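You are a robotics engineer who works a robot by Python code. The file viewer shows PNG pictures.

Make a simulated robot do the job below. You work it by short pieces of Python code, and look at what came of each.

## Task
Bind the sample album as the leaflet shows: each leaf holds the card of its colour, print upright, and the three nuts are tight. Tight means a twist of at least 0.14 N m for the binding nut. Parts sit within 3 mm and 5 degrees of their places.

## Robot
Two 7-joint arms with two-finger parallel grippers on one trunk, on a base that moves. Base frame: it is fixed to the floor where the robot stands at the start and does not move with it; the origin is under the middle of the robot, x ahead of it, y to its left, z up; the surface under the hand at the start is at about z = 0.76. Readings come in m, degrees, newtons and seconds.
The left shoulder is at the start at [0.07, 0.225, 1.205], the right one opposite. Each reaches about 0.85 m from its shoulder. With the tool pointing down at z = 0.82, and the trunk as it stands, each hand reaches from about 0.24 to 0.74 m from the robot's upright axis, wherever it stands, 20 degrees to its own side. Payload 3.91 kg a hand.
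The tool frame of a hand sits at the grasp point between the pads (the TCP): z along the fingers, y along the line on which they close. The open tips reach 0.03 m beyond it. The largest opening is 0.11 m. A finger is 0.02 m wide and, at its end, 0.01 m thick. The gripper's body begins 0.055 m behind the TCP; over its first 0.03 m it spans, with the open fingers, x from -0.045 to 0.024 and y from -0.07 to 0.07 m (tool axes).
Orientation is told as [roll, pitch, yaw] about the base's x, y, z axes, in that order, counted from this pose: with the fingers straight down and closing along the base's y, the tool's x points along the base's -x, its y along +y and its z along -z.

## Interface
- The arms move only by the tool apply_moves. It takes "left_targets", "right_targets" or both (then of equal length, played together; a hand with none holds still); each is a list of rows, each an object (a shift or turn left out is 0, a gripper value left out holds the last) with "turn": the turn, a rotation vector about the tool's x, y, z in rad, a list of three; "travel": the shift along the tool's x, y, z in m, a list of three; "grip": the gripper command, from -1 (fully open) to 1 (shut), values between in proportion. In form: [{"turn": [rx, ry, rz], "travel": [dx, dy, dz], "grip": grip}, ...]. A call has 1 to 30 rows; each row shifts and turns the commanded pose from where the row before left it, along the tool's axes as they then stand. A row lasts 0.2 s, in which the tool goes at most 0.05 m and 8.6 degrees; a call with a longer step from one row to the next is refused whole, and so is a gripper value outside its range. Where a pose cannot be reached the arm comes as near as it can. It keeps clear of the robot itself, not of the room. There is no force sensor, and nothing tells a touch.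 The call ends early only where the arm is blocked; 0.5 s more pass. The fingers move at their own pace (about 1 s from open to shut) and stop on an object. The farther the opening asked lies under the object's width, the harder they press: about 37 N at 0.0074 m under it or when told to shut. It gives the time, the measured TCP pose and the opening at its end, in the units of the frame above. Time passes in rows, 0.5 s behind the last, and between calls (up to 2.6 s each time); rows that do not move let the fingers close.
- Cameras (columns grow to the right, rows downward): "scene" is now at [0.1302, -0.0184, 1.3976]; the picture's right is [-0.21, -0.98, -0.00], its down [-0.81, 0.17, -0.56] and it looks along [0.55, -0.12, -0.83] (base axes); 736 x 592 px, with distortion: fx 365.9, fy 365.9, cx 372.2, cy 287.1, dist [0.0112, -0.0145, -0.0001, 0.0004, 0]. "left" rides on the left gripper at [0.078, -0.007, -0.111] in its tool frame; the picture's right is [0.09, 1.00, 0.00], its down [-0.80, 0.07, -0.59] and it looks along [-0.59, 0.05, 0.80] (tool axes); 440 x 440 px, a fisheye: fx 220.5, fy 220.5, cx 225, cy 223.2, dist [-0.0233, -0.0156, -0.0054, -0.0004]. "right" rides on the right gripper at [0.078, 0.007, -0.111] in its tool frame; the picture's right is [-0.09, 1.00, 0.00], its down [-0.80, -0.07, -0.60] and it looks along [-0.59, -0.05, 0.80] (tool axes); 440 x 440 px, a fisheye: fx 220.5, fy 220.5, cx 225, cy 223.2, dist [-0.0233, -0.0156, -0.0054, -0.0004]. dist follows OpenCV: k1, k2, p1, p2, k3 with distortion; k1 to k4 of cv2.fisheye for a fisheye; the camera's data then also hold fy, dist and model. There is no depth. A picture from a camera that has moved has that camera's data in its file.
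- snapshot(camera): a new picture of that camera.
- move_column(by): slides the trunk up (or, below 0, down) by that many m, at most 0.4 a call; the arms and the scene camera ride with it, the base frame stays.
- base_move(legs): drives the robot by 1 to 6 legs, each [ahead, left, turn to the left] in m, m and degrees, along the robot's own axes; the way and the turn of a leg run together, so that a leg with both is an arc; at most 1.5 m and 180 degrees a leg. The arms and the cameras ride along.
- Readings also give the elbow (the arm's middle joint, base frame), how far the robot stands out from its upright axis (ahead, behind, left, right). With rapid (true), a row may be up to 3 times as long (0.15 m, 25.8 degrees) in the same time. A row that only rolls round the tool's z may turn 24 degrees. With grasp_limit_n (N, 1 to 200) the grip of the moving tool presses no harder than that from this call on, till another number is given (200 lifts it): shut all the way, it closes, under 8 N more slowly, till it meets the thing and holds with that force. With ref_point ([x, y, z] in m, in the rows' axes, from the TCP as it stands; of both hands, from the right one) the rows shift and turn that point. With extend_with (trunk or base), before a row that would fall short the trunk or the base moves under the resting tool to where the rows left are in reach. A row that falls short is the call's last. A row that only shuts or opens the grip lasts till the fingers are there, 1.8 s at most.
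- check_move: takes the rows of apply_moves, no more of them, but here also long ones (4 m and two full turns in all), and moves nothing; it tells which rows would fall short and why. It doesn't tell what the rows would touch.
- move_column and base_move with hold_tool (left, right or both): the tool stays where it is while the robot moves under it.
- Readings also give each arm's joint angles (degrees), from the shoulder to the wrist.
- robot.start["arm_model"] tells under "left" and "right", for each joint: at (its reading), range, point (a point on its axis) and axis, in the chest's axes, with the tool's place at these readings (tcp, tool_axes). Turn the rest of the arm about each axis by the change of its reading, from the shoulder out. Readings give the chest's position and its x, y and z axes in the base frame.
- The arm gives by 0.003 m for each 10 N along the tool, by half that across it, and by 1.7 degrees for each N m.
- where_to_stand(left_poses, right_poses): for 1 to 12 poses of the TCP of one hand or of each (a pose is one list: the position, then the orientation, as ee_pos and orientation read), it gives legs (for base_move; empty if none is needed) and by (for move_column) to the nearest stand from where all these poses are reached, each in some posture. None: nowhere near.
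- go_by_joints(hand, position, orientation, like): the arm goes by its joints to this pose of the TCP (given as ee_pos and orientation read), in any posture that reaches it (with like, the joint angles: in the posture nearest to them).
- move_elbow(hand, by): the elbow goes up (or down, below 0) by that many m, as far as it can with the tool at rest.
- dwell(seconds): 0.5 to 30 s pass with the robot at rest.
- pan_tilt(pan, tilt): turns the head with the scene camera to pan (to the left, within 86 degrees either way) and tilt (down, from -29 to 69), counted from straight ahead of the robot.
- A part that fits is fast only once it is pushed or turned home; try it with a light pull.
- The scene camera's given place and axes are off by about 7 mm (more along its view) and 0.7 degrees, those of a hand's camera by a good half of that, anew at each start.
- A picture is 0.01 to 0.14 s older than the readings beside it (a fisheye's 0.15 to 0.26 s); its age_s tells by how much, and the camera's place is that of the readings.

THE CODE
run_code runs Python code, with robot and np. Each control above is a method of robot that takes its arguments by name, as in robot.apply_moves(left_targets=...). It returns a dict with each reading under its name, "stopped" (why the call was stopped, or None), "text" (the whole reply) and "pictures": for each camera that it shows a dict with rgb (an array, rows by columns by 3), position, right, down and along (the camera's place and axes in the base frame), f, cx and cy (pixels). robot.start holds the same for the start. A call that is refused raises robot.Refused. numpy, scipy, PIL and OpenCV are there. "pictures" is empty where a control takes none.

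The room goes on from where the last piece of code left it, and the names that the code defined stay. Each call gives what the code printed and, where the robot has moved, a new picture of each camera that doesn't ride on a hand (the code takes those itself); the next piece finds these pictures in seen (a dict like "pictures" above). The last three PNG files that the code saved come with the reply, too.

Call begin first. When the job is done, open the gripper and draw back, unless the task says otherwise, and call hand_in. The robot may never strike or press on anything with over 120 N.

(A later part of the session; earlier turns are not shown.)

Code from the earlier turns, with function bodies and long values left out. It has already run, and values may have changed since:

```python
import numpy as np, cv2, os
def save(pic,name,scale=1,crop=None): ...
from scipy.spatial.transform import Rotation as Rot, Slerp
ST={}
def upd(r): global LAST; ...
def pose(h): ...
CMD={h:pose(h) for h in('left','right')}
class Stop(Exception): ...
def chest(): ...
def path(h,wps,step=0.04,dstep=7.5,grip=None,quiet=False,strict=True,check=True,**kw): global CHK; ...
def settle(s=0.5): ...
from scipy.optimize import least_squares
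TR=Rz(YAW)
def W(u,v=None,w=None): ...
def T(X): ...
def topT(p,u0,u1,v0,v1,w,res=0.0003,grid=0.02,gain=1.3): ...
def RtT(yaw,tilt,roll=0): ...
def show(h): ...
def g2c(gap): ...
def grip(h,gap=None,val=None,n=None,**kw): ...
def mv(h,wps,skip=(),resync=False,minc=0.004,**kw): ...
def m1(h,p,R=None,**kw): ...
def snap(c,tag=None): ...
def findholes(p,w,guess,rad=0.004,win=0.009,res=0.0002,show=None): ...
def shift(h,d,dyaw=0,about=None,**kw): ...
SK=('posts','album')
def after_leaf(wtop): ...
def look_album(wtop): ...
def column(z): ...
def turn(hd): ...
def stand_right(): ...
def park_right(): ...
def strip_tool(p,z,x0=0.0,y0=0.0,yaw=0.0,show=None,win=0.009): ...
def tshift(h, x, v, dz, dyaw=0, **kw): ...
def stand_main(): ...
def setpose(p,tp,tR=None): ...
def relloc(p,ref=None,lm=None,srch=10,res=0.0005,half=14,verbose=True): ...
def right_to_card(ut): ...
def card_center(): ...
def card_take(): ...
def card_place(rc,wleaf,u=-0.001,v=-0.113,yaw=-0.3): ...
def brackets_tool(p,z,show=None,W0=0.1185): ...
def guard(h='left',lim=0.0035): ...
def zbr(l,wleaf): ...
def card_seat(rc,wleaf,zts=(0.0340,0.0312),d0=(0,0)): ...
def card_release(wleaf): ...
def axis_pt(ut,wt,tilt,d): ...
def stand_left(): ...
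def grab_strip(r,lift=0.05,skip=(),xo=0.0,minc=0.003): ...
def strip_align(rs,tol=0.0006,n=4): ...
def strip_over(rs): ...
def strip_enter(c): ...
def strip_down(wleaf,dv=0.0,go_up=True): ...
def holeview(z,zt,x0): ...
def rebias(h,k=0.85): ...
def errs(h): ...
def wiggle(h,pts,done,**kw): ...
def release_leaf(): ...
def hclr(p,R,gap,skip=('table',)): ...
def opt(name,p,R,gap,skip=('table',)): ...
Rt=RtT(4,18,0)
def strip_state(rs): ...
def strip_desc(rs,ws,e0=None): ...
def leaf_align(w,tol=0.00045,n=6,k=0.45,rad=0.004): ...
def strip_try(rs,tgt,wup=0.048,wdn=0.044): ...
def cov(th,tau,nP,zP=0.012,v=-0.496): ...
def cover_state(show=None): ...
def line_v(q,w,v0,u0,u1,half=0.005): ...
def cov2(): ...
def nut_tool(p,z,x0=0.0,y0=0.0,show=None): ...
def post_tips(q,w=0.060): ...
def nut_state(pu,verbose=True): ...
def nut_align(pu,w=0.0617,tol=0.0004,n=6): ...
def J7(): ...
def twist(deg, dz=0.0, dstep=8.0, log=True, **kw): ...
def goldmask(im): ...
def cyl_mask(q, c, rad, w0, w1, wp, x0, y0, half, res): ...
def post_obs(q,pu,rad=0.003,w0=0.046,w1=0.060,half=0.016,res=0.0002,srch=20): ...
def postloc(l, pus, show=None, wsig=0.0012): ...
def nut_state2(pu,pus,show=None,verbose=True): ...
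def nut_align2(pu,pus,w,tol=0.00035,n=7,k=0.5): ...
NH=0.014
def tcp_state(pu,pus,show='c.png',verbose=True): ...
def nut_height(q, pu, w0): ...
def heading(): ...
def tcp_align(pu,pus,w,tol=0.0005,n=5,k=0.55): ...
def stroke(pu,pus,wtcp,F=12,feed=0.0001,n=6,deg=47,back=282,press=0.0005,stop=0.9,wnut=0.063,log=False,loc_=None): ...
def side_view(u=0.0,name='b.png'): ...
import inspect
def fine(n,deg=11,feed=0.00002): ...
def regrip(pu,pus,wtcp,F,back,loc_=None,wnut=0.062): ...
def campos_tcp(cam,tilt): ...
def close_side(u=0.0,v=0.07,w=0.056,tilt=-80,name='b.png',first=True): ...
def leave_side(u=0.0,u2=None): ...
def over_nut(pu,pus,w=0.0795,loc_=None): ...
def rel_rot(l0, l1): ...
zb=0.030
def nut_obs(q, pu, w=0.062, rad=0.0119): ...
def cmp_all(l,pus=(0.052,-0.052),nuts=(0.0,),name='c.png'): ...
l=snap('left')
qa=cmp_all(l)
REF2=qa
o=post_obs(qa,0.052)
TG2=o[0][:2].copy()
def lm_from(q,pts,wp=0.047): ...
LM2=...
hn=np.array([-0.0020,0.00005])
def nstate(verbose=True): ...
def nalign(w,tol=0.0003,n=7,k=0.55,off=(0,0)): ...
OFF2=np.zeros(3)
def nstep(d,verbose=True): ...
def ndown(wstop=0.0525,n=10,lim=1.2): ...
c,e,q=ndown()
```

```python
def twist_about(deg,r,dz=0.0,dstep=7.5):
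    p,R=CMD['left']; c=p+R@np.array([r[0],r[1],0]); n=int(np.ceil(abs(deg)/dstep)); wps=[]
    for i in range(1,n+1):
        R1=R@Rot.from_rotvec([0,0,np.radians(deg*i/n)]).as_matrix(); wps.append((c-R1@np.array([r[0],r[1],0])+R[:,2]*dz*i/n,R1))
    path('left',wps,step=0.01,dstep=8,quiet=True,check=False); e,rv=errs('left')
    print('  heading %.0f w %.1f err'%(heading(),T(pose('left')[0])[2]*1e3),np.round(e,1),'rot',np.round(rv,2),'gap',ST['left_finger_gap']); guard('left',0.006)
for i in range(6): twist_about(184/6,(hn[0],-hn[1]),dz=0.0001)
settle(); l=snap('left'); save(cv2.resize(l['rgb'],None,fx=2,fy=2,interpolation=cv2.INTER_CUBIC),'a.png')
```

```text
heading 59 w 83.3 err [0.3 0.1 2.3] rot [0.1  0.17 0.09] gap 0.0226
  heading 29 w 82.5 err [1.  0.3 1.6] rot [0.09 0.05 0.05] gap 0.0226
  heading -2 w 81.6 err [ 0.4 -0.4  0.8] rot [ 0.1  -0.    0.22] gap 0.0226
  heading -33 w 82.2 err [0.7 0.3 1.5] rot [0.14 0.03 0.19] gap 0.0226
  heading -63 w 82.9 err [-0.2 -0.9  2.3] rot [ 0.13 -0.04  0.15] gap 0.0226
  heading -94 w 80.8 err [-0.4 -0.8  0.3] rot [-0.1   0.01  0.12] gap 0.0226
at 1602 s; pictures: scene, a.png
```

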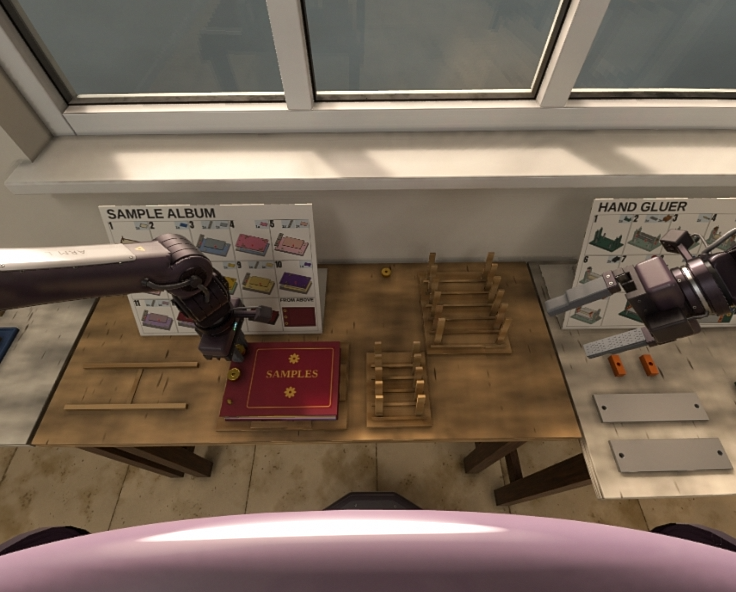

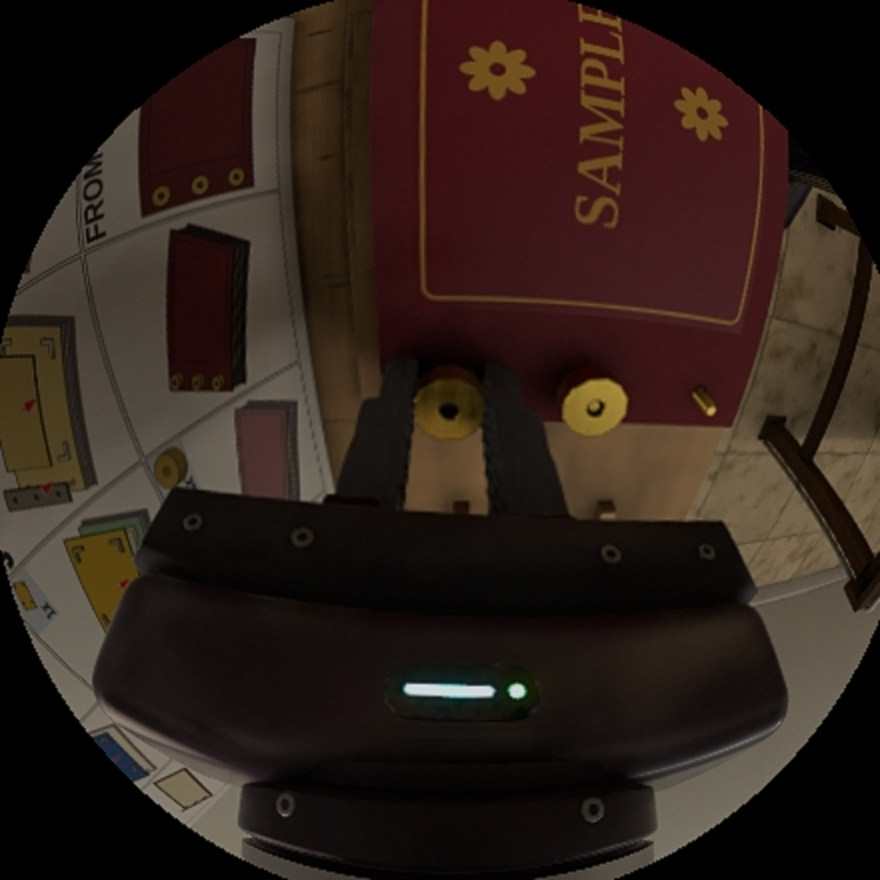

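```python
PVK=0.0105
def genloc(l,feats,show=None,wsig=0.0010):
    q=l
    for it in range(2):
        ob=[]
        for kind,pu in feats:
            o=post_obs(q,pu) if kind=='post' else nut_obs(q,pu,rad=0.0123)
            if o is not None and o[1]>0.4: ob.append((pu,)+tuple(o))
        if not ob: raise Stop('no features')
        cam=T(q['position'])
        def f(d):
            r=[]
            for pu,X,s,_ in ob:
                ray=X-cam; c2=cam+d; P=c2+ray*(X[2]-c2[2])/ray[2]; r+=list((P[:2]-[pu,PVK*pu])/0.0003)
            return np.r_[r,(d[2]+T(q['tp'])[2]-T(l['tp'])[2])/wsig]
        s=least_squares(f,np.zeros(3),x_scale=1e-3); q=setpose(q,q['tp']+TR@s.x,q['tR'])
    if show: save(np.hstack([o[3] for o in ob]),show)
    return q,[round(float(o[2]),2) for o in ob],np.round(s.fun[:-1]*0.3,2)
def gstate(pu,feats,show='c.png',verbose=True):
    settle(); l=snap('left'); q,sc,res=genloc(l,feats,show)
    c=T(q['tp']+q['tR']@np.array([0,0,0.024]))-[pu,PVK*pu,-0.024]; e=(T(q['tp'])-T(CMD['left'][0]))*1e3
    if verbose: print('  tool axis',np.round(c*1e3,2),'vis err',np.round(e,1),'reading',np.round(T(l['tp'])*1e3,1),'score',sc,'res',res,'J7 %.0f'%J7())
    return c,e,q
F2=[('post',-0.052),('nut',0.0)]
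upd(robot.apply_moves(left_targets=[{'grip':g2c(0.034)},{},{}]))
shift('left',(0,-0.0018,0.001),step=0.002,skip=SK,minc=-1) if False else None
c,e,q=gstate(0.052,F2,'b.png')
p_,R_=CMD['left']; path('left',[(p_+TR@np.array([-c[0]*0.7,-c[1]*0.7,0.001]),R_)],step=0.002,quiet=True,check=False)
twist(-282,dstep=20)
c,e,q=gstate(0.052,F2,'c.png')
o=nut_obs(q,0.052,w=0.0657,rad=0.0123); print('own nut outline',o[0]*1e3,o[1],'hole',findholes(q,0.0657,[(0.052,0)],rad=0.0031,win=0.0085)[0]*1e3); save(o[2],'a.png')
```

```text
tool axis [ 0.23 -1.6  80.44] vis err [ 0.4  0.8 -0.1] reading [52.3 -0.1 80.8] score [0.86, 0.79] res [-0.16  0.61  0.16 -0.61] J7 -140
  twist -282 J [ 52.7  49.7 -76.5  84.3 -71.1 -21.5 126.4] w 82.4 cmd 81.5 err [1.3 0.6 0.9] rot [0.1  0.01 0.42] gap 0.0334
  tool axis [ 0.46 -1.12 81.28] vis err [ 0.8  0.1 -0.2] reading [53.2 -0.7 81.3] score [0.86, 0.91] res [-0.01  0.11  0.01 -0.11] J7 126
own nut outline [51.5771 -0.1064 65.7   ] 0.7272727272727273 hole [51.8054  0.3435]
at 1608 s; pictures: scene, b.png, c.png, a.png
```

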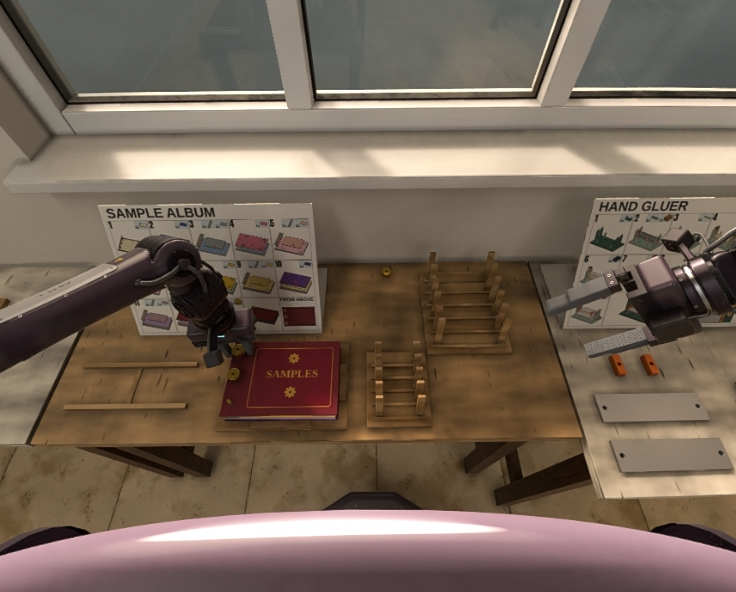

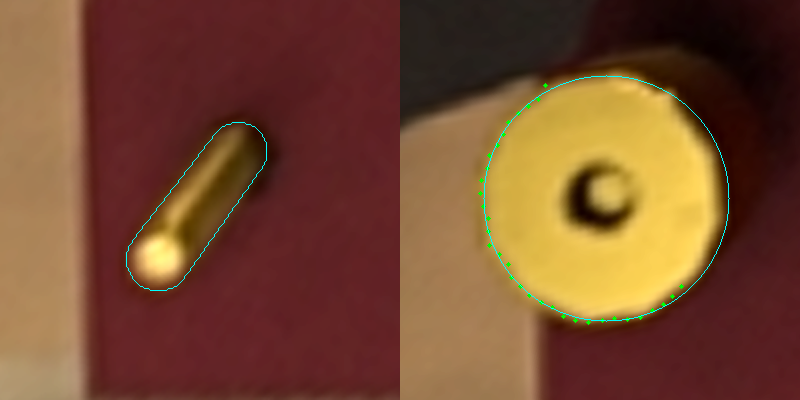

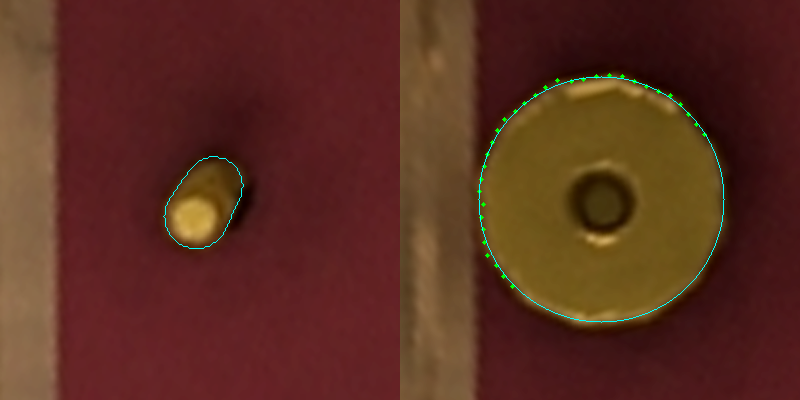

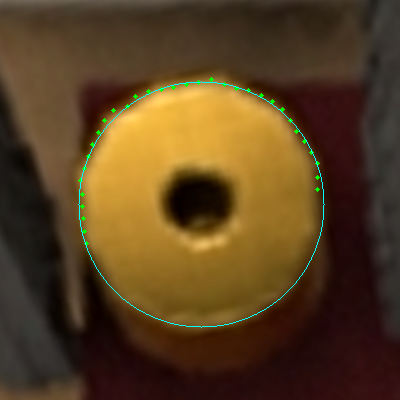

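```python
def regrip2(pu,feats,wtcp,F,back,wnut=0.063):
    upd(robot.apply_moves(left_targets=[{'grip':g2c(0.034)},{}]))
    if back: twist(-back,dstep=20,log=False)
    for i in range(4):
        c,e,q=gstate(pu,feats,verbose=False); d=-c[:2]
        if i==0:
            p_,R_=CMD['left']; rv=Rot.from_matrix(q['tR']@R_.T).as_rotvec(); CMD['left']=(p_+0.8*(pose('left')[0]-p_),Rot.from_rotvec(0.5*rv).as_matrix()@R_)
        if np.linalg.norm(d)<0.0007 and abs(c[2]-wtcp)<0.0012: break
        if np.linalg.norm(d)>0.005: raise Stop('off')
        p_,R_=CMD['left']; path('left',[(p_+TR@np.array([d[0]*0.6,d[1]*0.6,(wtcp-c[2])*0.7]),R_)],step=0.002,quiet=True,check=False)
    o=nut_obs(q,pu,w=wnut,rad=0.0123); cam=T(q['position']); dd=np.array([pu,PVK*pu])-cam[:2]
    wn=cam[2]-(cam[2]-wnut)/(((o[0][:2]-cam[:2])@dd)/(dd@dd)) if o is not None else np.nan
    upd(robot.apply_moves(left_targets=[{'grip':1},{},{},{}],grasp_limit_n=F))
    print('axis',np.round(c*1e3,1),'nut top %.1f'%(wn*1e3),'gap %.1f'%(ST['left_finger_gap']*1e3),'heading %.0f'%heading()); return q
def stroke2(pu,feats,wtcp=0.0805,F=12,back=282,n=8,deg=35.25,feed=0.0001,press=0.0005,wnut=0.063):
    regrip2(pu,feats,wtcp,F,back,wnut); L=[]; res=False
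    for i in range(n):
        e,rv=twist(deg,feed+(press if i==0 else 0),dstep=9,log=False); L.append((ST['left_finger_gap']*1e3,rv[2],e[2])); guard('left',0.006)
        if rv[2]>0.9 or (i>0 and L[-1][0]>min(x[0] for x in L)+0.6): res=True; break
    L=np.array(L); print('   gap',L[:,0].round(1),'lag',L[:,1].round(1),'dz',L[:,2].round(1),'RESISTS' if res else '')
    return (i+1)*deg,res
tot=184
for k in range(3):
    d,res=stroke2(0.052,F2,back=0 if k==0 else 282); tot+=d; print('total',tot)
    if res: break
```

```text
axis [ 0.4 -0.1 81.2] nut top 65.4 gap 23.8 heading -172
   gap [22.9 22.9 22.9 22.9 22.9 22.9 22.9 22.9] lag [-0.1  0.1 -0.2  0.1  0.3  0.2  0.1  0.3] dz [1.4 1.5 1.5 1.5 1.5 1.5 1.5 0.3] 
total 466.0
axis [-0.1 -0.2 80.7] nut top 64.8 gap 23.6 heading -172
   gap [22.7 22.7 22.7 22.7 22.7 22.7 22.7 22.7] lag [ 0.1 -0.2 -0.  -0.2 -0.1  0.3 -0.1  0. ] dz [1.5 1.6 1.6 1.6 0.4 0.4 0.4 0.4] 
total 748.0
axis [-0.1  0.3 79.5] nut top 64.0 gap 23.8 heading -172
   gap [22.7 22.7 22.8 22.8 22.5 22.9 22.7 22.7] lag [ 0.  -0.2 -0.3 -0.2 -0.4 -0.1  0.1  0.3] dz [ 0.6  2.4  0.8  0.8  0.5  0.4 -0.2 -0.2] 
total 1030.0
at 1655 s; pictures: scene, c.png
```

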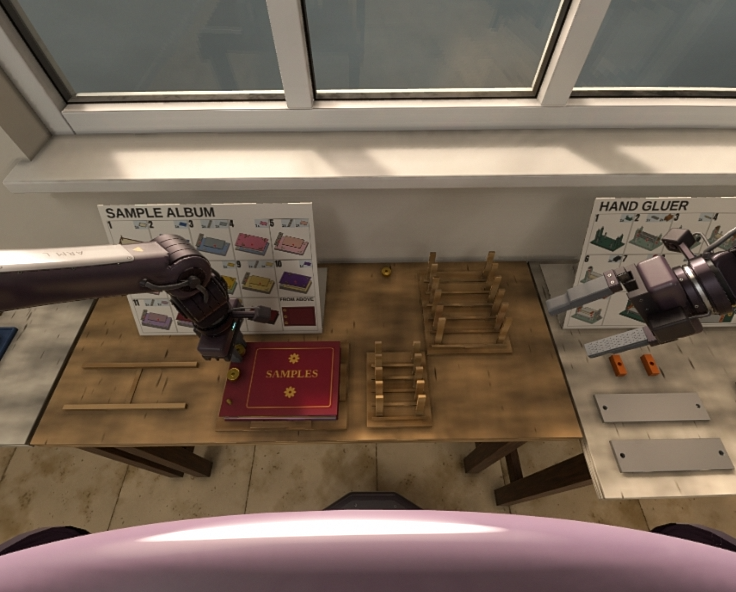

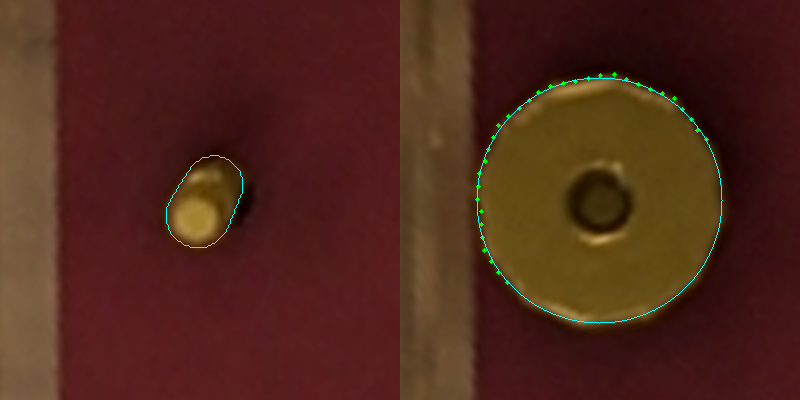

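```python
for k in range(3):
    d,res=stroke2(0.052,F2,back=282); tot+=d; print('total',tot)
    if res: break
print(heading())
```

```text
axis [-0.1  0.5 80.3] nut top 63.3 gap 23.7 heading -172
   gap [22.7 22.7 22.7 22.7 22.7 22.6 22.7 22.7] lag [-0.2 -0.1 -0.2  0.1  0.2  0.   0.2  0. ] dz [1.4 1.4 0.1 0.1 0.1 0.1 0.1 0.1] 
total 1312.0
axis [ 0.3 -0.3 79.4] nut top 62.2 gap 23.8 heading -172
   gap [23.9 22.6 22.6 22.6 22.6 23.9] lag [-0.   0.3  0.1  0.3  0.2  0.3] dz [1.2 0.9 0.8 0.8 0.8 1.2] RESISTS
total 1523.5
-23.206888555582037
at 1686 s; pictures: scene, c.png
```

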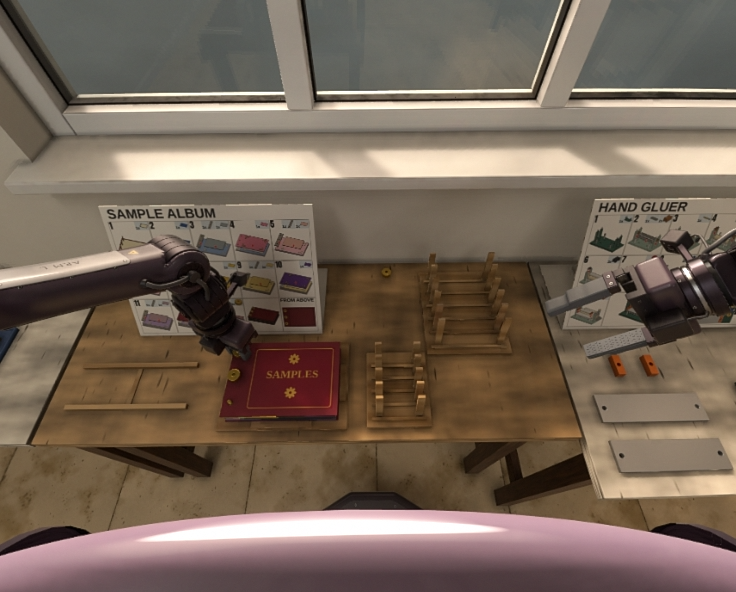

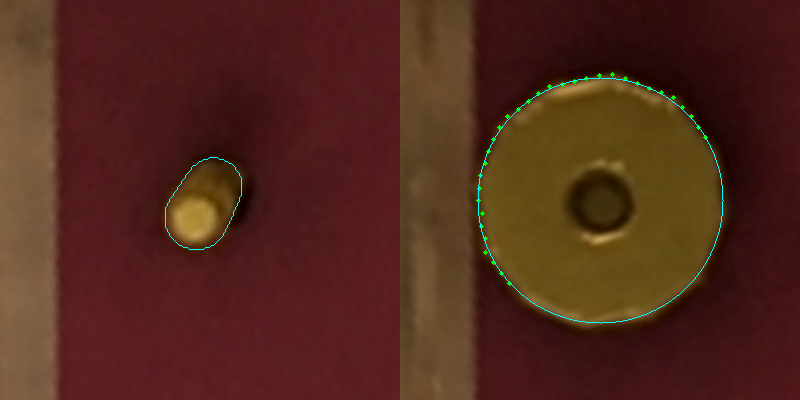

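```python
q=regrip2(0.052,F2,0.0805,20,heading()*-1+90,wnut=0.062)
L2=fine(15,deg=6,feed=0)
ja=J7(); ea=errs('left'); upd(robot.apply_moves(left_targets=[{'grip':g2c(0.034)},{},{}])); print('J7',ja,J7(),'rot',ea[1],errs('left')[1])
```

```text
axis [ 0.5 -0.4 79.5] nut top 63.3 gap 23.5 heading 90
 head [84. 78. 72. 66. 60. 54. 48. 42. 36. 30. 24. 18. 12.  6.  0.]
 gap  [23.9 24.  24.  23.4 23.3 22.6 22.5 22.5 23.2 23.9 24.1 24.  23.8 23.4 22.7]
 lag  [ 0.78  0.18  0.38  0.28  0.28  0.08  0.78  0.58  0.68  0.48  0.28  0.18  0.18 -0.12  0.18]
 dz   [ 0.   0.1  0.1  0.3  0.3  1.1  1.7  1.7  0.5  0.5  0.4 -0.7 -0.6 -0.5 -0.5]
J7 -53.7 -53.6 rot [-0.0256 -0.0136  0.1817] [-0.0258  0.0864  0.1817]
at 1702 s; pictures: scene, c.png
```

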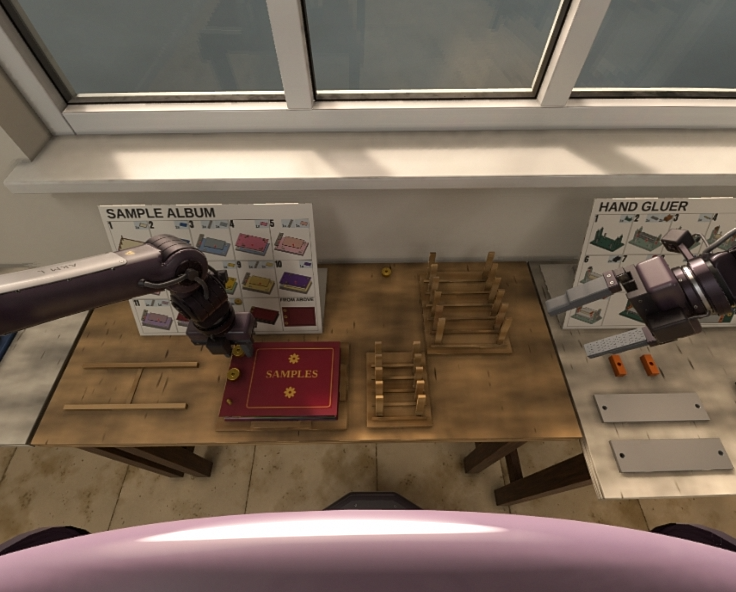

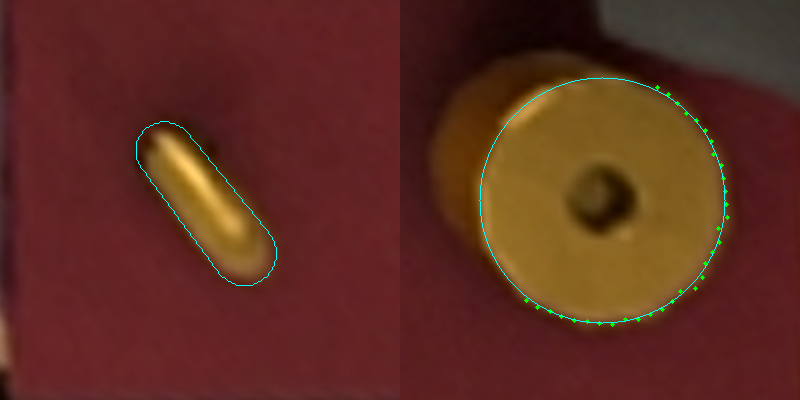

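```python
def final_turn(F=22,deg=4,n=14):
    upd(robot.apply_moves(left_targets=[{'grip':1},{},{},{}],grasp_limit_n=F)); G=[ST['left_finger_gap']*1e3]; Lg=[errs('left')[1][2]]; flat=G[0]<22.95
    for i in range(n):
        e,rv=twist(deg,0,log=False); G.append(ST['left_finger_gap']*1e3); Lg.append(rv[2]); guard('left',0.006)
        if G[-1]<22.95: flat=True
        if flat and G[-1]>23.05: break
    ja=J7(); upd(robot.apply_moves(left_targets=[{'grip':g2c(0.034)},{},{}])); r0=errs('left')[1][2]
    print('gap',np.round(G,1),'lag over free',np.round(np.array(Lg)-r0,2),'J7 spring',round(ja-J7(),2),'-> peak %.2f N m'%((max(Lg)-r0)/1.7))
final_turn()
shift('left',(0,0,0.05),step=0.01,skip=SK,minc=-1); rebias('left')
m1('left',(0.0,0,0.17),RtT(0,0,0)); settle(); l=snap('left')
save(topT(l,-0.11,0.11,-0.24,0.06,0.047,res=0.0003,grid=0.02,gain=1.5),'a.png')
```

```text
gap [22.3 22.8 23.5] lag over free [0.1 0.6 0.6] J7 spring 0.5 -> peak 0.35 N m
left T [ 51.9  -0.1 129. ] err [-1.4 -1.4  0.5] [ 0.1 -0.2  0.2] gap 0.0337 J [  78   53 -105   94  -66   -9  -58] clr h65 a165
rebias left [-1.7 -1.   1.1]
left T [  0.3  -1.2 169.5] err [ 0.3 -1.2 -0.5] [ 0.1 -0.2  0. ] gap 0.0337 J [  80   62 -103  109  -71  -12  -44] clr h44 a236
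at 1709 s; pictures: scene, a.png
```

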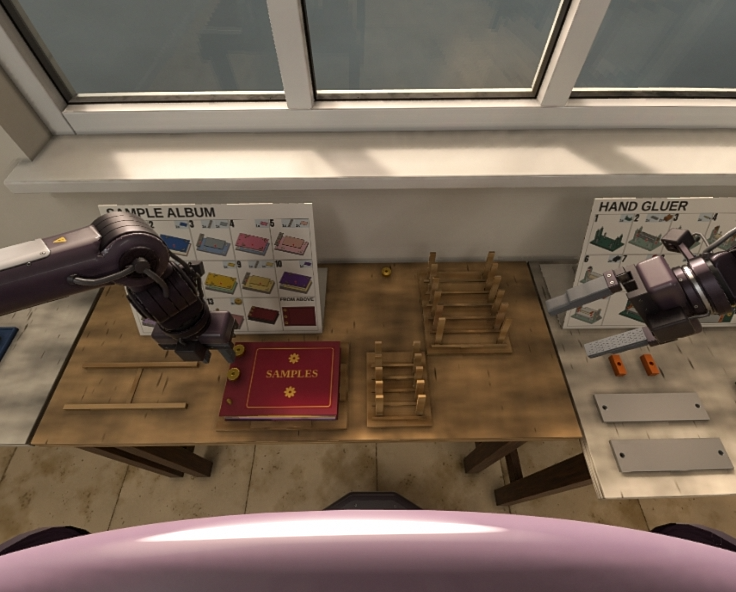

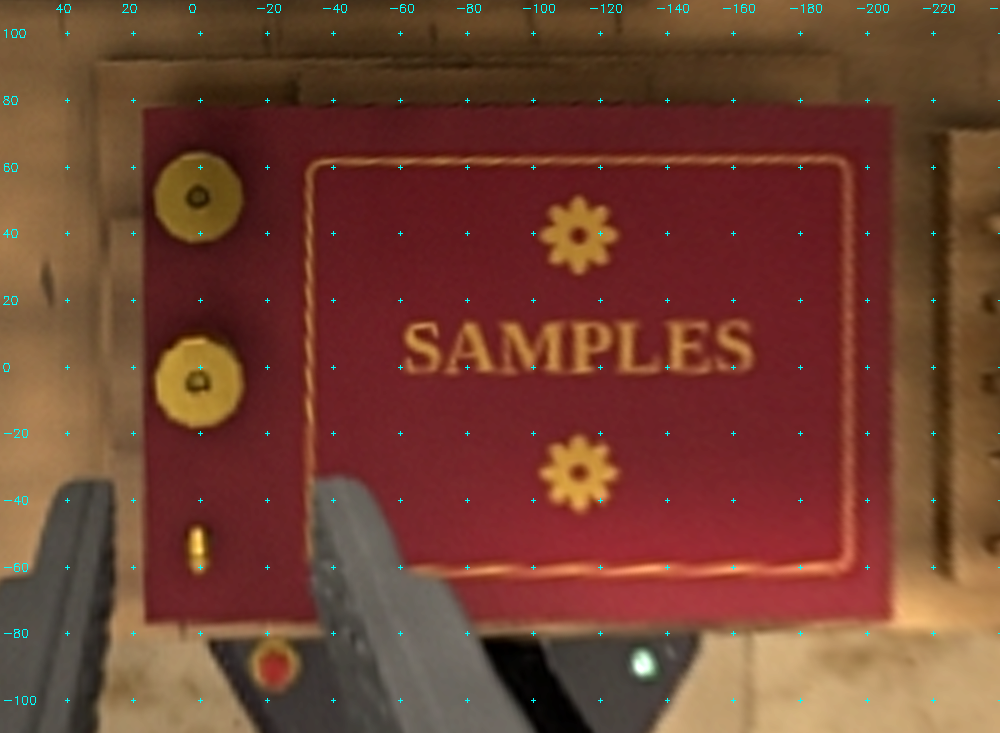

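```python
stand_right()
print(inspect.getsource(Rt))
q0=np.array(ST['left_joint angles']); ch=chest()
def tiltR(hd,lean,az=180):
    # tool with heading hd, leaning by 'lean' deg so that the wrist moves toward azimuth az (table frame)
    ax=TR@np.array([-np.sin(np.radians(az)),np.cos(np.radians(az)),0]); return Rot.from_rotvec(ax*np.radians(lean)).as_matrix()@RtT(hd,0,0)
def tcp_for(nut,R,d=0.021): return np.array(nut)-(TR.T@R)[:,2]*d
NUT3=np.array([0.296,-0.317,0.010])
for hd,lean,az in [(0,40,180),(0,45,180),(180,25,180),(180,35,180),(-30,40,150),(-20,45,160),(150,25,150),(150,35,150),(160,30,160)]:
    R=tiltR(hd,lean,az); opt('hd %d lean %d az %d'%(hd,lean,az),tcp_for(NUT3,R),R,0.042)
```

```text
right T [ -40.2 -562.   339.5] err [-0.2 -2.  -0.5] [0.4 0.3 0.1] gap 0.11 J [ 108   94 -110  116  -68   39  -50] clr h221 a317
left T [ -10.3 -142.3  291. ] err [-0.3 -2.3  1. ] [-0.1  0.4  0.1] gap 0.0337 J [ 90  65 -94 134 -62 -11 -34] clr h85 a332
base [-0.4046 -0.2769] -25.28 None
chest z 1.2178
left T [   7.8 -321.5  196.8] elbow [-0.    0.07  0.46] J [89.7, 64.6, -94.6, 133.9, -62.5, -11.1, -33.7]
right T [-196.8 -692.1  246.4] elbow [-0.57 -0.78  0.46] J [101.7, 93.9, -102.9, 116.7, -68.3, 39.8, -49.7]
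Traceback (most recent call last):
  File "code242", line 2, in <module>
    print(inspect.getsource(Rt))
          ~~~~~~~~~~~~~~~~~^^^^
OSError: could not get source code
at 1715 s; pictures: scene
```

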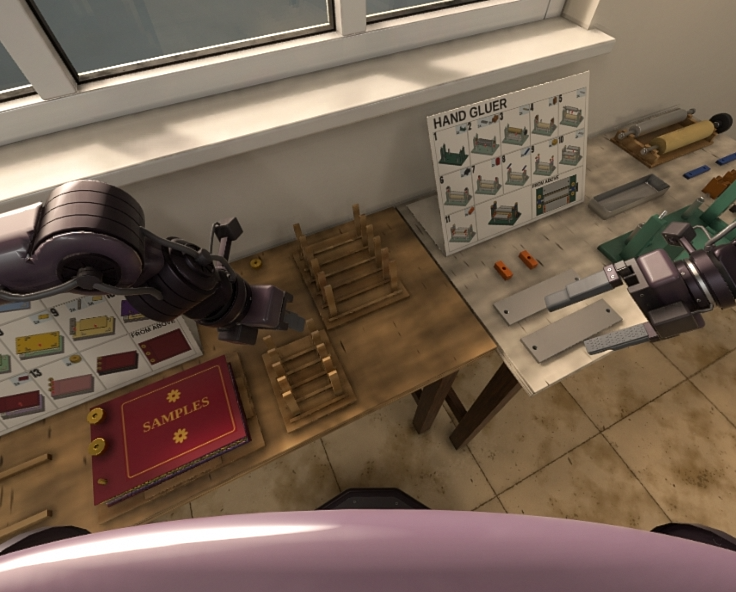

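```python
q0=np.array(ST['left_joint angles']); ch=chest()
def tiltR(hd,lean,az=180):
    # tool with heading hd, leaning by 'lean' deg so that the wrist moves toward azimuth az (table frame)
    ax=TR@np.array([-np.sin(np.radians(az)),np.cos(np.radians(az)),0]); return Rot.from_rotvec(ax*np.radians(lean)).as_matrix()@RtT(hd,0,0)
def tcp_for(nut,R,d=0.021): return np.array(nut)-(TR.T@R)[:,2]*d
NUT3=np.array([0.296,-0.317,0.010])
print((TR.T@tiltR(0,40)).round(2))
for hd,lean,az in [(0,35,180),(0,40,180),(0,45,180),(180,25,180),(180,35,180),(-30,40,150),(-20,45,160),(-10,40,170),(150,25,150),(150,35,150),(160,30,160)]:
    R=tiltR(hd,lean,az); opt('hd %d lean %d az %d'%(hd,lean,az),tcp_for(NUT3,R),R,0.042)
l=snap('left'); save(topT(l,0.05,0.36,-0.45,-0.14,0.014,res=0.0004,grid=0.02,gain=1.5),'a.png')
```

```text
[[ 0.77 -0.    0.64]
 [ 0.   -1.   -0.  ]
 [ 0.64  0.   -0.77]]
hd 0 lean 35 az 180 {'wall': 33, 'lrack': 16} ik 0.0000 mg 39 [ 64  36 -88  69 -45 -42 -46] arm 63 lrack
hd 0 lean 40 az 180 {'wall': 33, 'lrack': 16} ik 0.0000 mg 46 [ 63  37 -89  73 -38 -47 -49] arm 55 lrack
hd 0 lean 45 az 180 {'wall': 33, 'lrack': 16} ik 0.0000 mg 55 [ 61  38 -92  75 -29 -51 -52] arm 46 lrack
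hd 180 lean 25 az 180 {'wall': 33, 'lrack': 16} ik 0.1587 mg 10 [  99   22 -137   94  -51  -28 -154] arm 81 cards
hd 180 lean 35 az 180 {'wall': 33, 'lrack': 16} ik 0.1151 mg 6 [  94   11 -141   81  -56  -29 -154] arm 43 lrack
hd -30 lean 40 az 150 {'wall': 20, 'lrack': 39} ik 0.0000 mg 58 [ 60  48 -89  78 -23 -25 -83] arm 27 leaflet
hd -20 lean 45 az 160 {'wall': 24, 'lrack': 32} ik 0.0000 mg 57 [ 58  46 -90  80 -16 -36 -78] arm 42 leaflet
hd -10 lean 40 az 170 {'wall': 29, 'lrack': 22} ik 0.0000 mg 54 [ 61  42 -89  76 -30 -41 -62] arm 59 leaflet
hd 150 lean 25 az 150 {'wall': 7, 'lrack': 21} ik 0.2655 mg 15 [  93   24 -132  109  -68  -55 -154] arm 71 cards
hd 150 lean 35 az 150 {'wall': 20, 'lrack': 29} ik 0.0000 mg 50 [ 53  45 -73  74 -34 -27  91] arm 22 leaflet
hd 160 lean 30 az 160 {'wall': 24, 'lrack': 21} ik 0.2205 mg 12 [  96   23 -135  105  -60  -49 -154] arm 71 cards
at 1715 s; pictures: a.png
```

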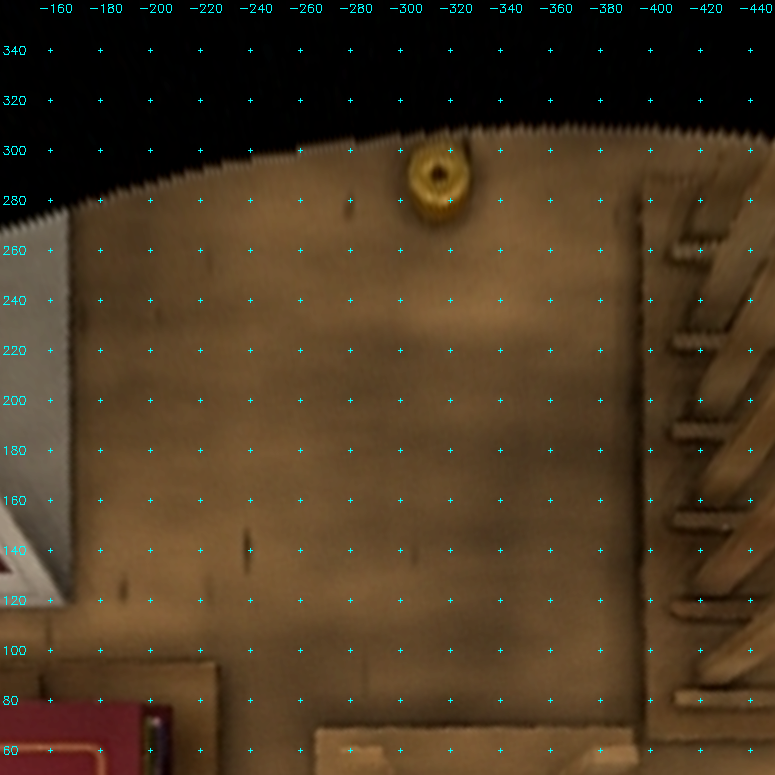

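```python
NUT3=np.array([0.290,-0.315,0.010]); R3=tiltR(-10,40,170); z3=(TR.T@R3)[:,2]
grip('left',0.042,n=1)
pre=tcp_for(NUT3,R3)-z3*0.07
print(pre)
mv('left',[(W(0.10,-0.305,0.16),tiltR(-20,35,165)),(W(*pre),R3)],step=0.025,dstep=6,minc=0.015)
rebias('left'); settle(); l=snap('left')
h3=findholes(l,0.014,[NUT3[:2]],rad=0.0031,win=0.0085,show='b.png')[0]; print(h3)
save(topT(l,0.23,0.35,-0.375,-0.255,0.014,res=0.0002,grid=0.01,gain=1.5),'a.png')
```

```text
left gap 0.0421 None
[ 0.2324 -0.3048  0.0797]
left T [ 232.7 -306.1   78.8] err [ 0.3 -1.3 -0.9] [ 0.1 -0.   0.1] gap 0.0421 J [  79   48 -107   96  -41  -44  -40] clr h41 a94
rebias left [ 0.4 -0.9 -0.4]
[ 0.2924 -0.3148]
at 1720 s; pictures: scene, b.png, a.png
```

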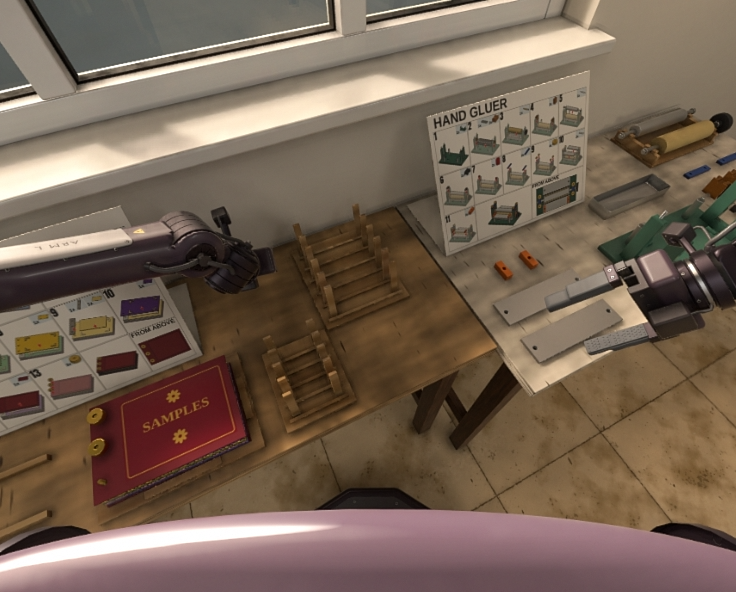

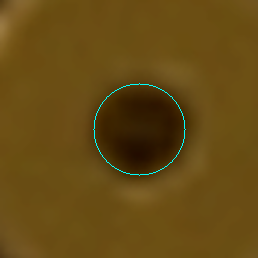

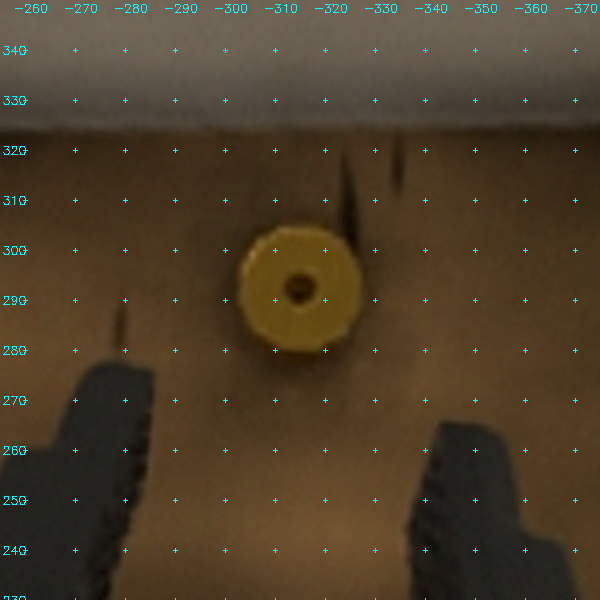

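```python
Rl=TR.T@R3; g3=np.r_[h3,0.002]-Rl@np.array([-0.01,0,0.03]); print(g3)
m1('left',g3-z3*0.02,R3,step=0.015,skip=('table',),minc=0.01); settle(); l=snap('left')
h3=findholes(l,0.014,[h3],rad=0.0031,win=0.0085)[0]; print(h3)
g3=np.r_[h3,0.002]-Rl@np.array([-0.01,0,0.03])
m1('left',g3,R3,step=0.006,skip=('table',),minc=0.01); settle(); l=snap('left')
h3=findholes(l,0.014,[h3],rad=0.0031,win=0.0085)[0]; print('nut in tool',(l['tR'].T@(W(*h3,0.009)-l['tp']))*1e3)
save(cv2.resize(l['rgb'],None,fx=2,fy=2,interpolation=cv2.INTER_CUBIC),'a.png')
```

```text
[ 0.2809 -0.3128  0.0314]
left T [ 266.7 -310.1   47.7] err [-1.5  0.4  1. ] [ 0.1 -0.   0.1] gap 0.0421 J [  76   43 -109   84  -34  -39  -45] clr h30 a80
[ 0.291  -0.3158]
left T [ 281.  -312.8   30.2] err [ 1.5  0.9 -1.2] [ 0.1 -0.   0.1] gap 0.0421 J [  76   40 -111   79  -31  -36  -46] clr h23 a72
nut in tool [-4.5589  1.0133 24.6459]
at 1724 s; pictures: scene, a.png
```

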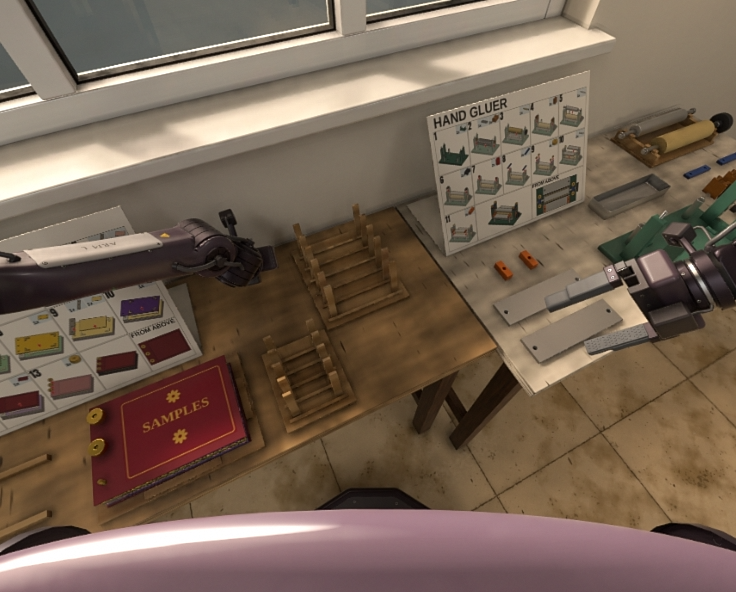

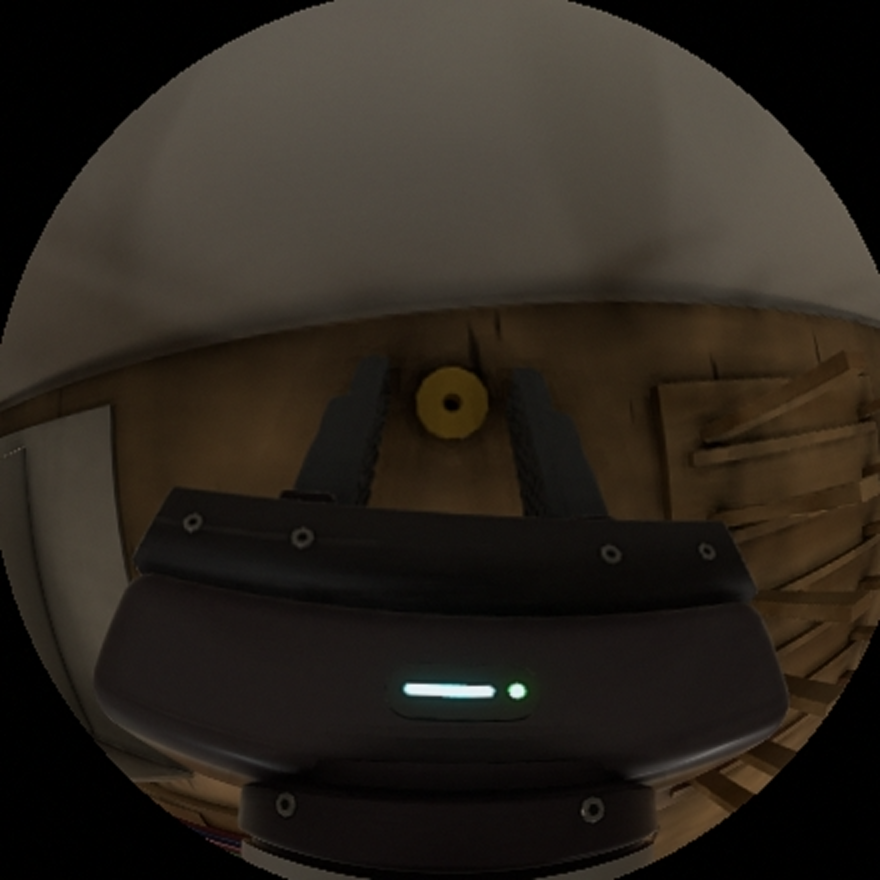

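```python
q0=np.array(ST['left_joint angles']); ch=chest()
for u in (0.18,0.195):
    opt('upright %.3f'%u,(u,-0.30,0.03),RtT(0,0,0),0.042); opt('  hover',(u,-0.30,0.08),RtT(0,0,0),0.042); opt('  tilted',(u-0.0116,-0.298,0.031),R3,0.042)
grip('left',val=1,n=4,grasp_limit_n=18); wg=T(pose('left')[0])[2]; wc=T(CMD['left'][0])[2]
shift('left',(0,0,0.015),step=0.005,skip=('table',),minc=0.01); settle(); l=snap('left'); print(ST['left_finger_gap'])
save(cv2.resize(l['rgb'][130:280,150:300],None,fx=5,fy=5,interpolation=cv2.INTER_CUBIC),'a.png')
```

```text
upright 0.180 {'lrack': 33} ik 0.0000 mg 15 [  77   34 -101   70  -69   -4  -29] arm 56 sill
  hover {} ik 0.0000 mg 13 [  86   36 -106   76  -71    1  -24] arm 58 sill
  tilted {'cards': 3, 'album': 18, 'lrack': 39} ik 0.0000 mg 43 [ 58  51 -94 101 -31 -56 -53] arm 40 cards
upright 0.195 {'wall': 39, 'lrack': 33} ik 0.0000 mg 15 [  77   33 -101   65  -69   -2  -32] arm 42 sill
  hover {'wall': 39} ik 0.0000 mg 13 [  86   35 -106   72  -71    2  -27] arm 43 sill
  tilted {'cards': 18, 'album': 24, 'lrack': 39} ik 0.0000 mg 45 [ 59  51 -93  99 -31 -54 -54] arm 40 cards
left gap 0.024 None
left T [ 278.1 -313.2   45.7] err [-1.4  0.6 -0.7] [0.2 0.1 0. ] gap 0.024 J [  77   41 -110   81  -34  -37  -45] clr h27 a79
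0.024
at 1728 s; pictures: scene, a.png
```

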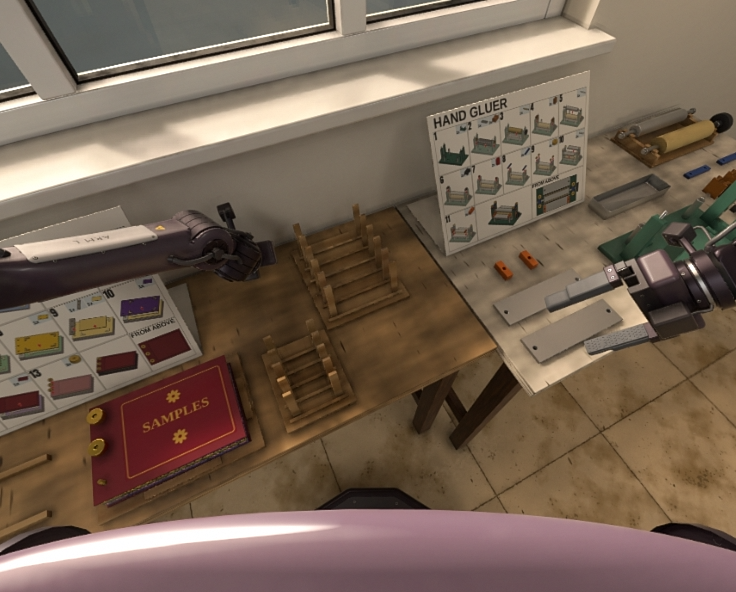

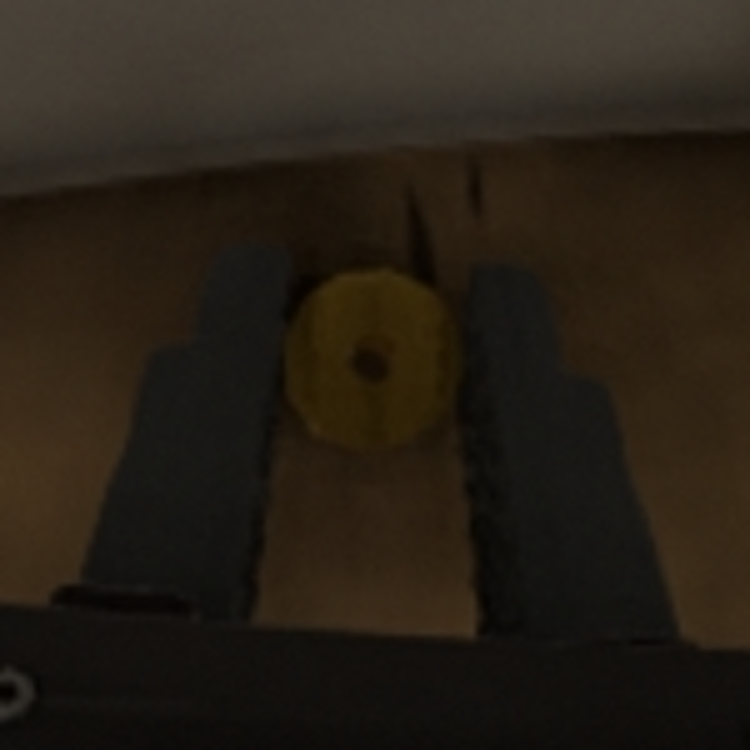

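```python
m1('left',(0.186,-0.303,0.046),R3,step=0.015,skip=('table',),minc=0.01)
print(ST['left_finger_gap'])
m1('left',(0.186,-0.303,0.034),R3,step=0.005,skip=('table',),minc=0.01)
m1('left',(0.186,-0.303,wc-0.0012),R3,step=0.002,skip=('table',),minc=0.01); settle()
grip('left',0.042,n=3)
shift('left',(0,0,0.05),step=0.015,skip=('table',),minc=0.01); settle(); l=snap('left')
h3=findholes(l,0.014,[(0.197,-0.305)],rad=0.0031,win=0.0085)[0]; print(h3)
save(topT(l,0.15,0.25,-0.355,-0.255,0.014,res=0.0002,grid=0.01,gain=1.8),'a.png')
```

```text
left T [ 187.3 -302.9   46.6] err [1.3 0.1 0.6] [0.2 0.1 0. ] gap 0.024 J [  75   48 -110  100  -37  -50  -38] clr h21 a56
0.024
left T [ 187.3 -304.3   35.5] err [ 1.3 -1.3  1.5] [0.2 0.1 0. ] gap 0.024 J [  75   47 -112   99  -34  -50  -39] clr h20 a47
left T [ 186.  -304.7   30.6] err [-0.  -1.7  0.4] [0.2 0.1 0. ] gap 0.024 J [  74   46 -112   98  -33  -50  -39] clr h20 a43
left gap 0.0419 None
left T [ 185.5 -303.6   80.6] err [-0.5 -0.6  0.4] [ 0.2 -0.   0. ] gap 0.0419 J [  77   50 -106  104  -44  -50  -35] clr h21 a92
[ 0.1987 -0.3054]
at 1735 s; pictures: scene, a.png
```

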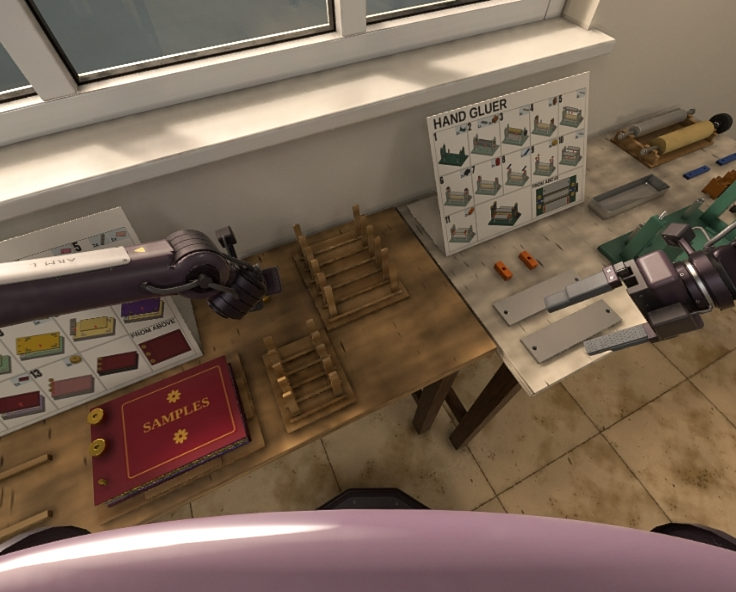

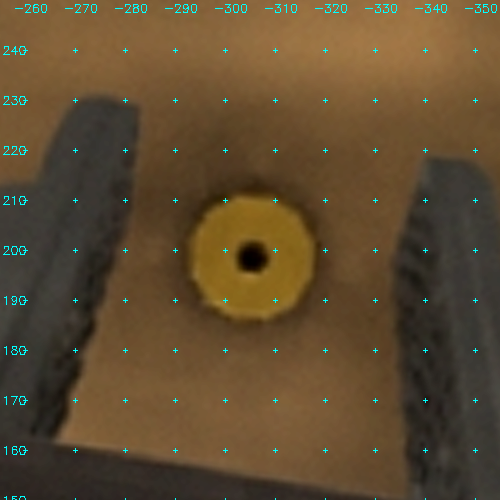

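```python
RU=RtT(12,0,0)
mv('left',[(W(0.185,-0.304,0.085),tiltR(0,20,175)),(W(*h3,0.065),RU)],step=0.015,dstep=5,minc=0.012); rebias('left')
m1('left',(*h3,0.062),RU,step=0.01,minc=0.012); settle()
l=snap('left'); z=T(l['tp'])[2]-NH; h=nut_tool(l,z,0,0)
tshift('left',h[0]*0.8,h[1]*0.8,0.02,step=0.01,skip=('table',),minc=0.012); settle()
l=snap('left'); z=T(l['tp'])[2]-NH; h=nut_tool(l,z,0,0)
tshift('left',h[0]*0.6,h[1]*0.6,T(l['tp'])[2]-0.0335,step=0.005,skip=('table',),minc=0.012); settle()
l=snap('left'); z=T(l['tp'])[2]-NH; h=nut_tool(l,z,0,0,'a.png'); print(T(l['tp']))
```

```text
left T [ 198.6 -305.4   64.4] err [-0.1  0.  -0.6] [-0.1  0.2 -0.1] gap 0.0419 J [ 77  35 -93  68 -76  -6 -20] clr h35 a38
rebias left [-0.1  0.1 -0. ]
left T [ 199.2 -305.3   61.9] err [ 0.5  0.2 -0.1] [-0.1  0.1 -0.1] gap 0.0419 J [ 77  34 -93  68 -76  -6 -20] clr h32 a38
nut in tool: x -0.31 v 0.18 (z 48.2) radii [12.4 11.8 12.  11.9 12.3 12.3 12.6 12.3]
left T [ 197.9 -304.6   40.5] err [-0.5  0.7 -1.5] [-0.1  0.1 -0.1] gap 0.0419 J [ 75  33 -94  65 -73  -6 -22] clr h21 a37
nut in tool: x -0.41 v 0.40 (z 27.9) radii [12.1 11.6 12.2 12.  12.2 12.5 12.5 12.1]
left T [ 199.3 -305.4   33.7] err [ 1.2 -0.2  0.1] [-0.1  0.1 -0.1] gap 0.0419 J [ 74  33 -94  64 -72  -6 -22] clr h20 a36
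nut in tool: x -0.82 v 0.65 (z 19.9) radii [12.4 11.8 12.3 12.  12.3 12.2 12.3 12. ]
[ 0.1996 -0.3058  0.0339]
at 1742 s; pictures: scene, a.png
```

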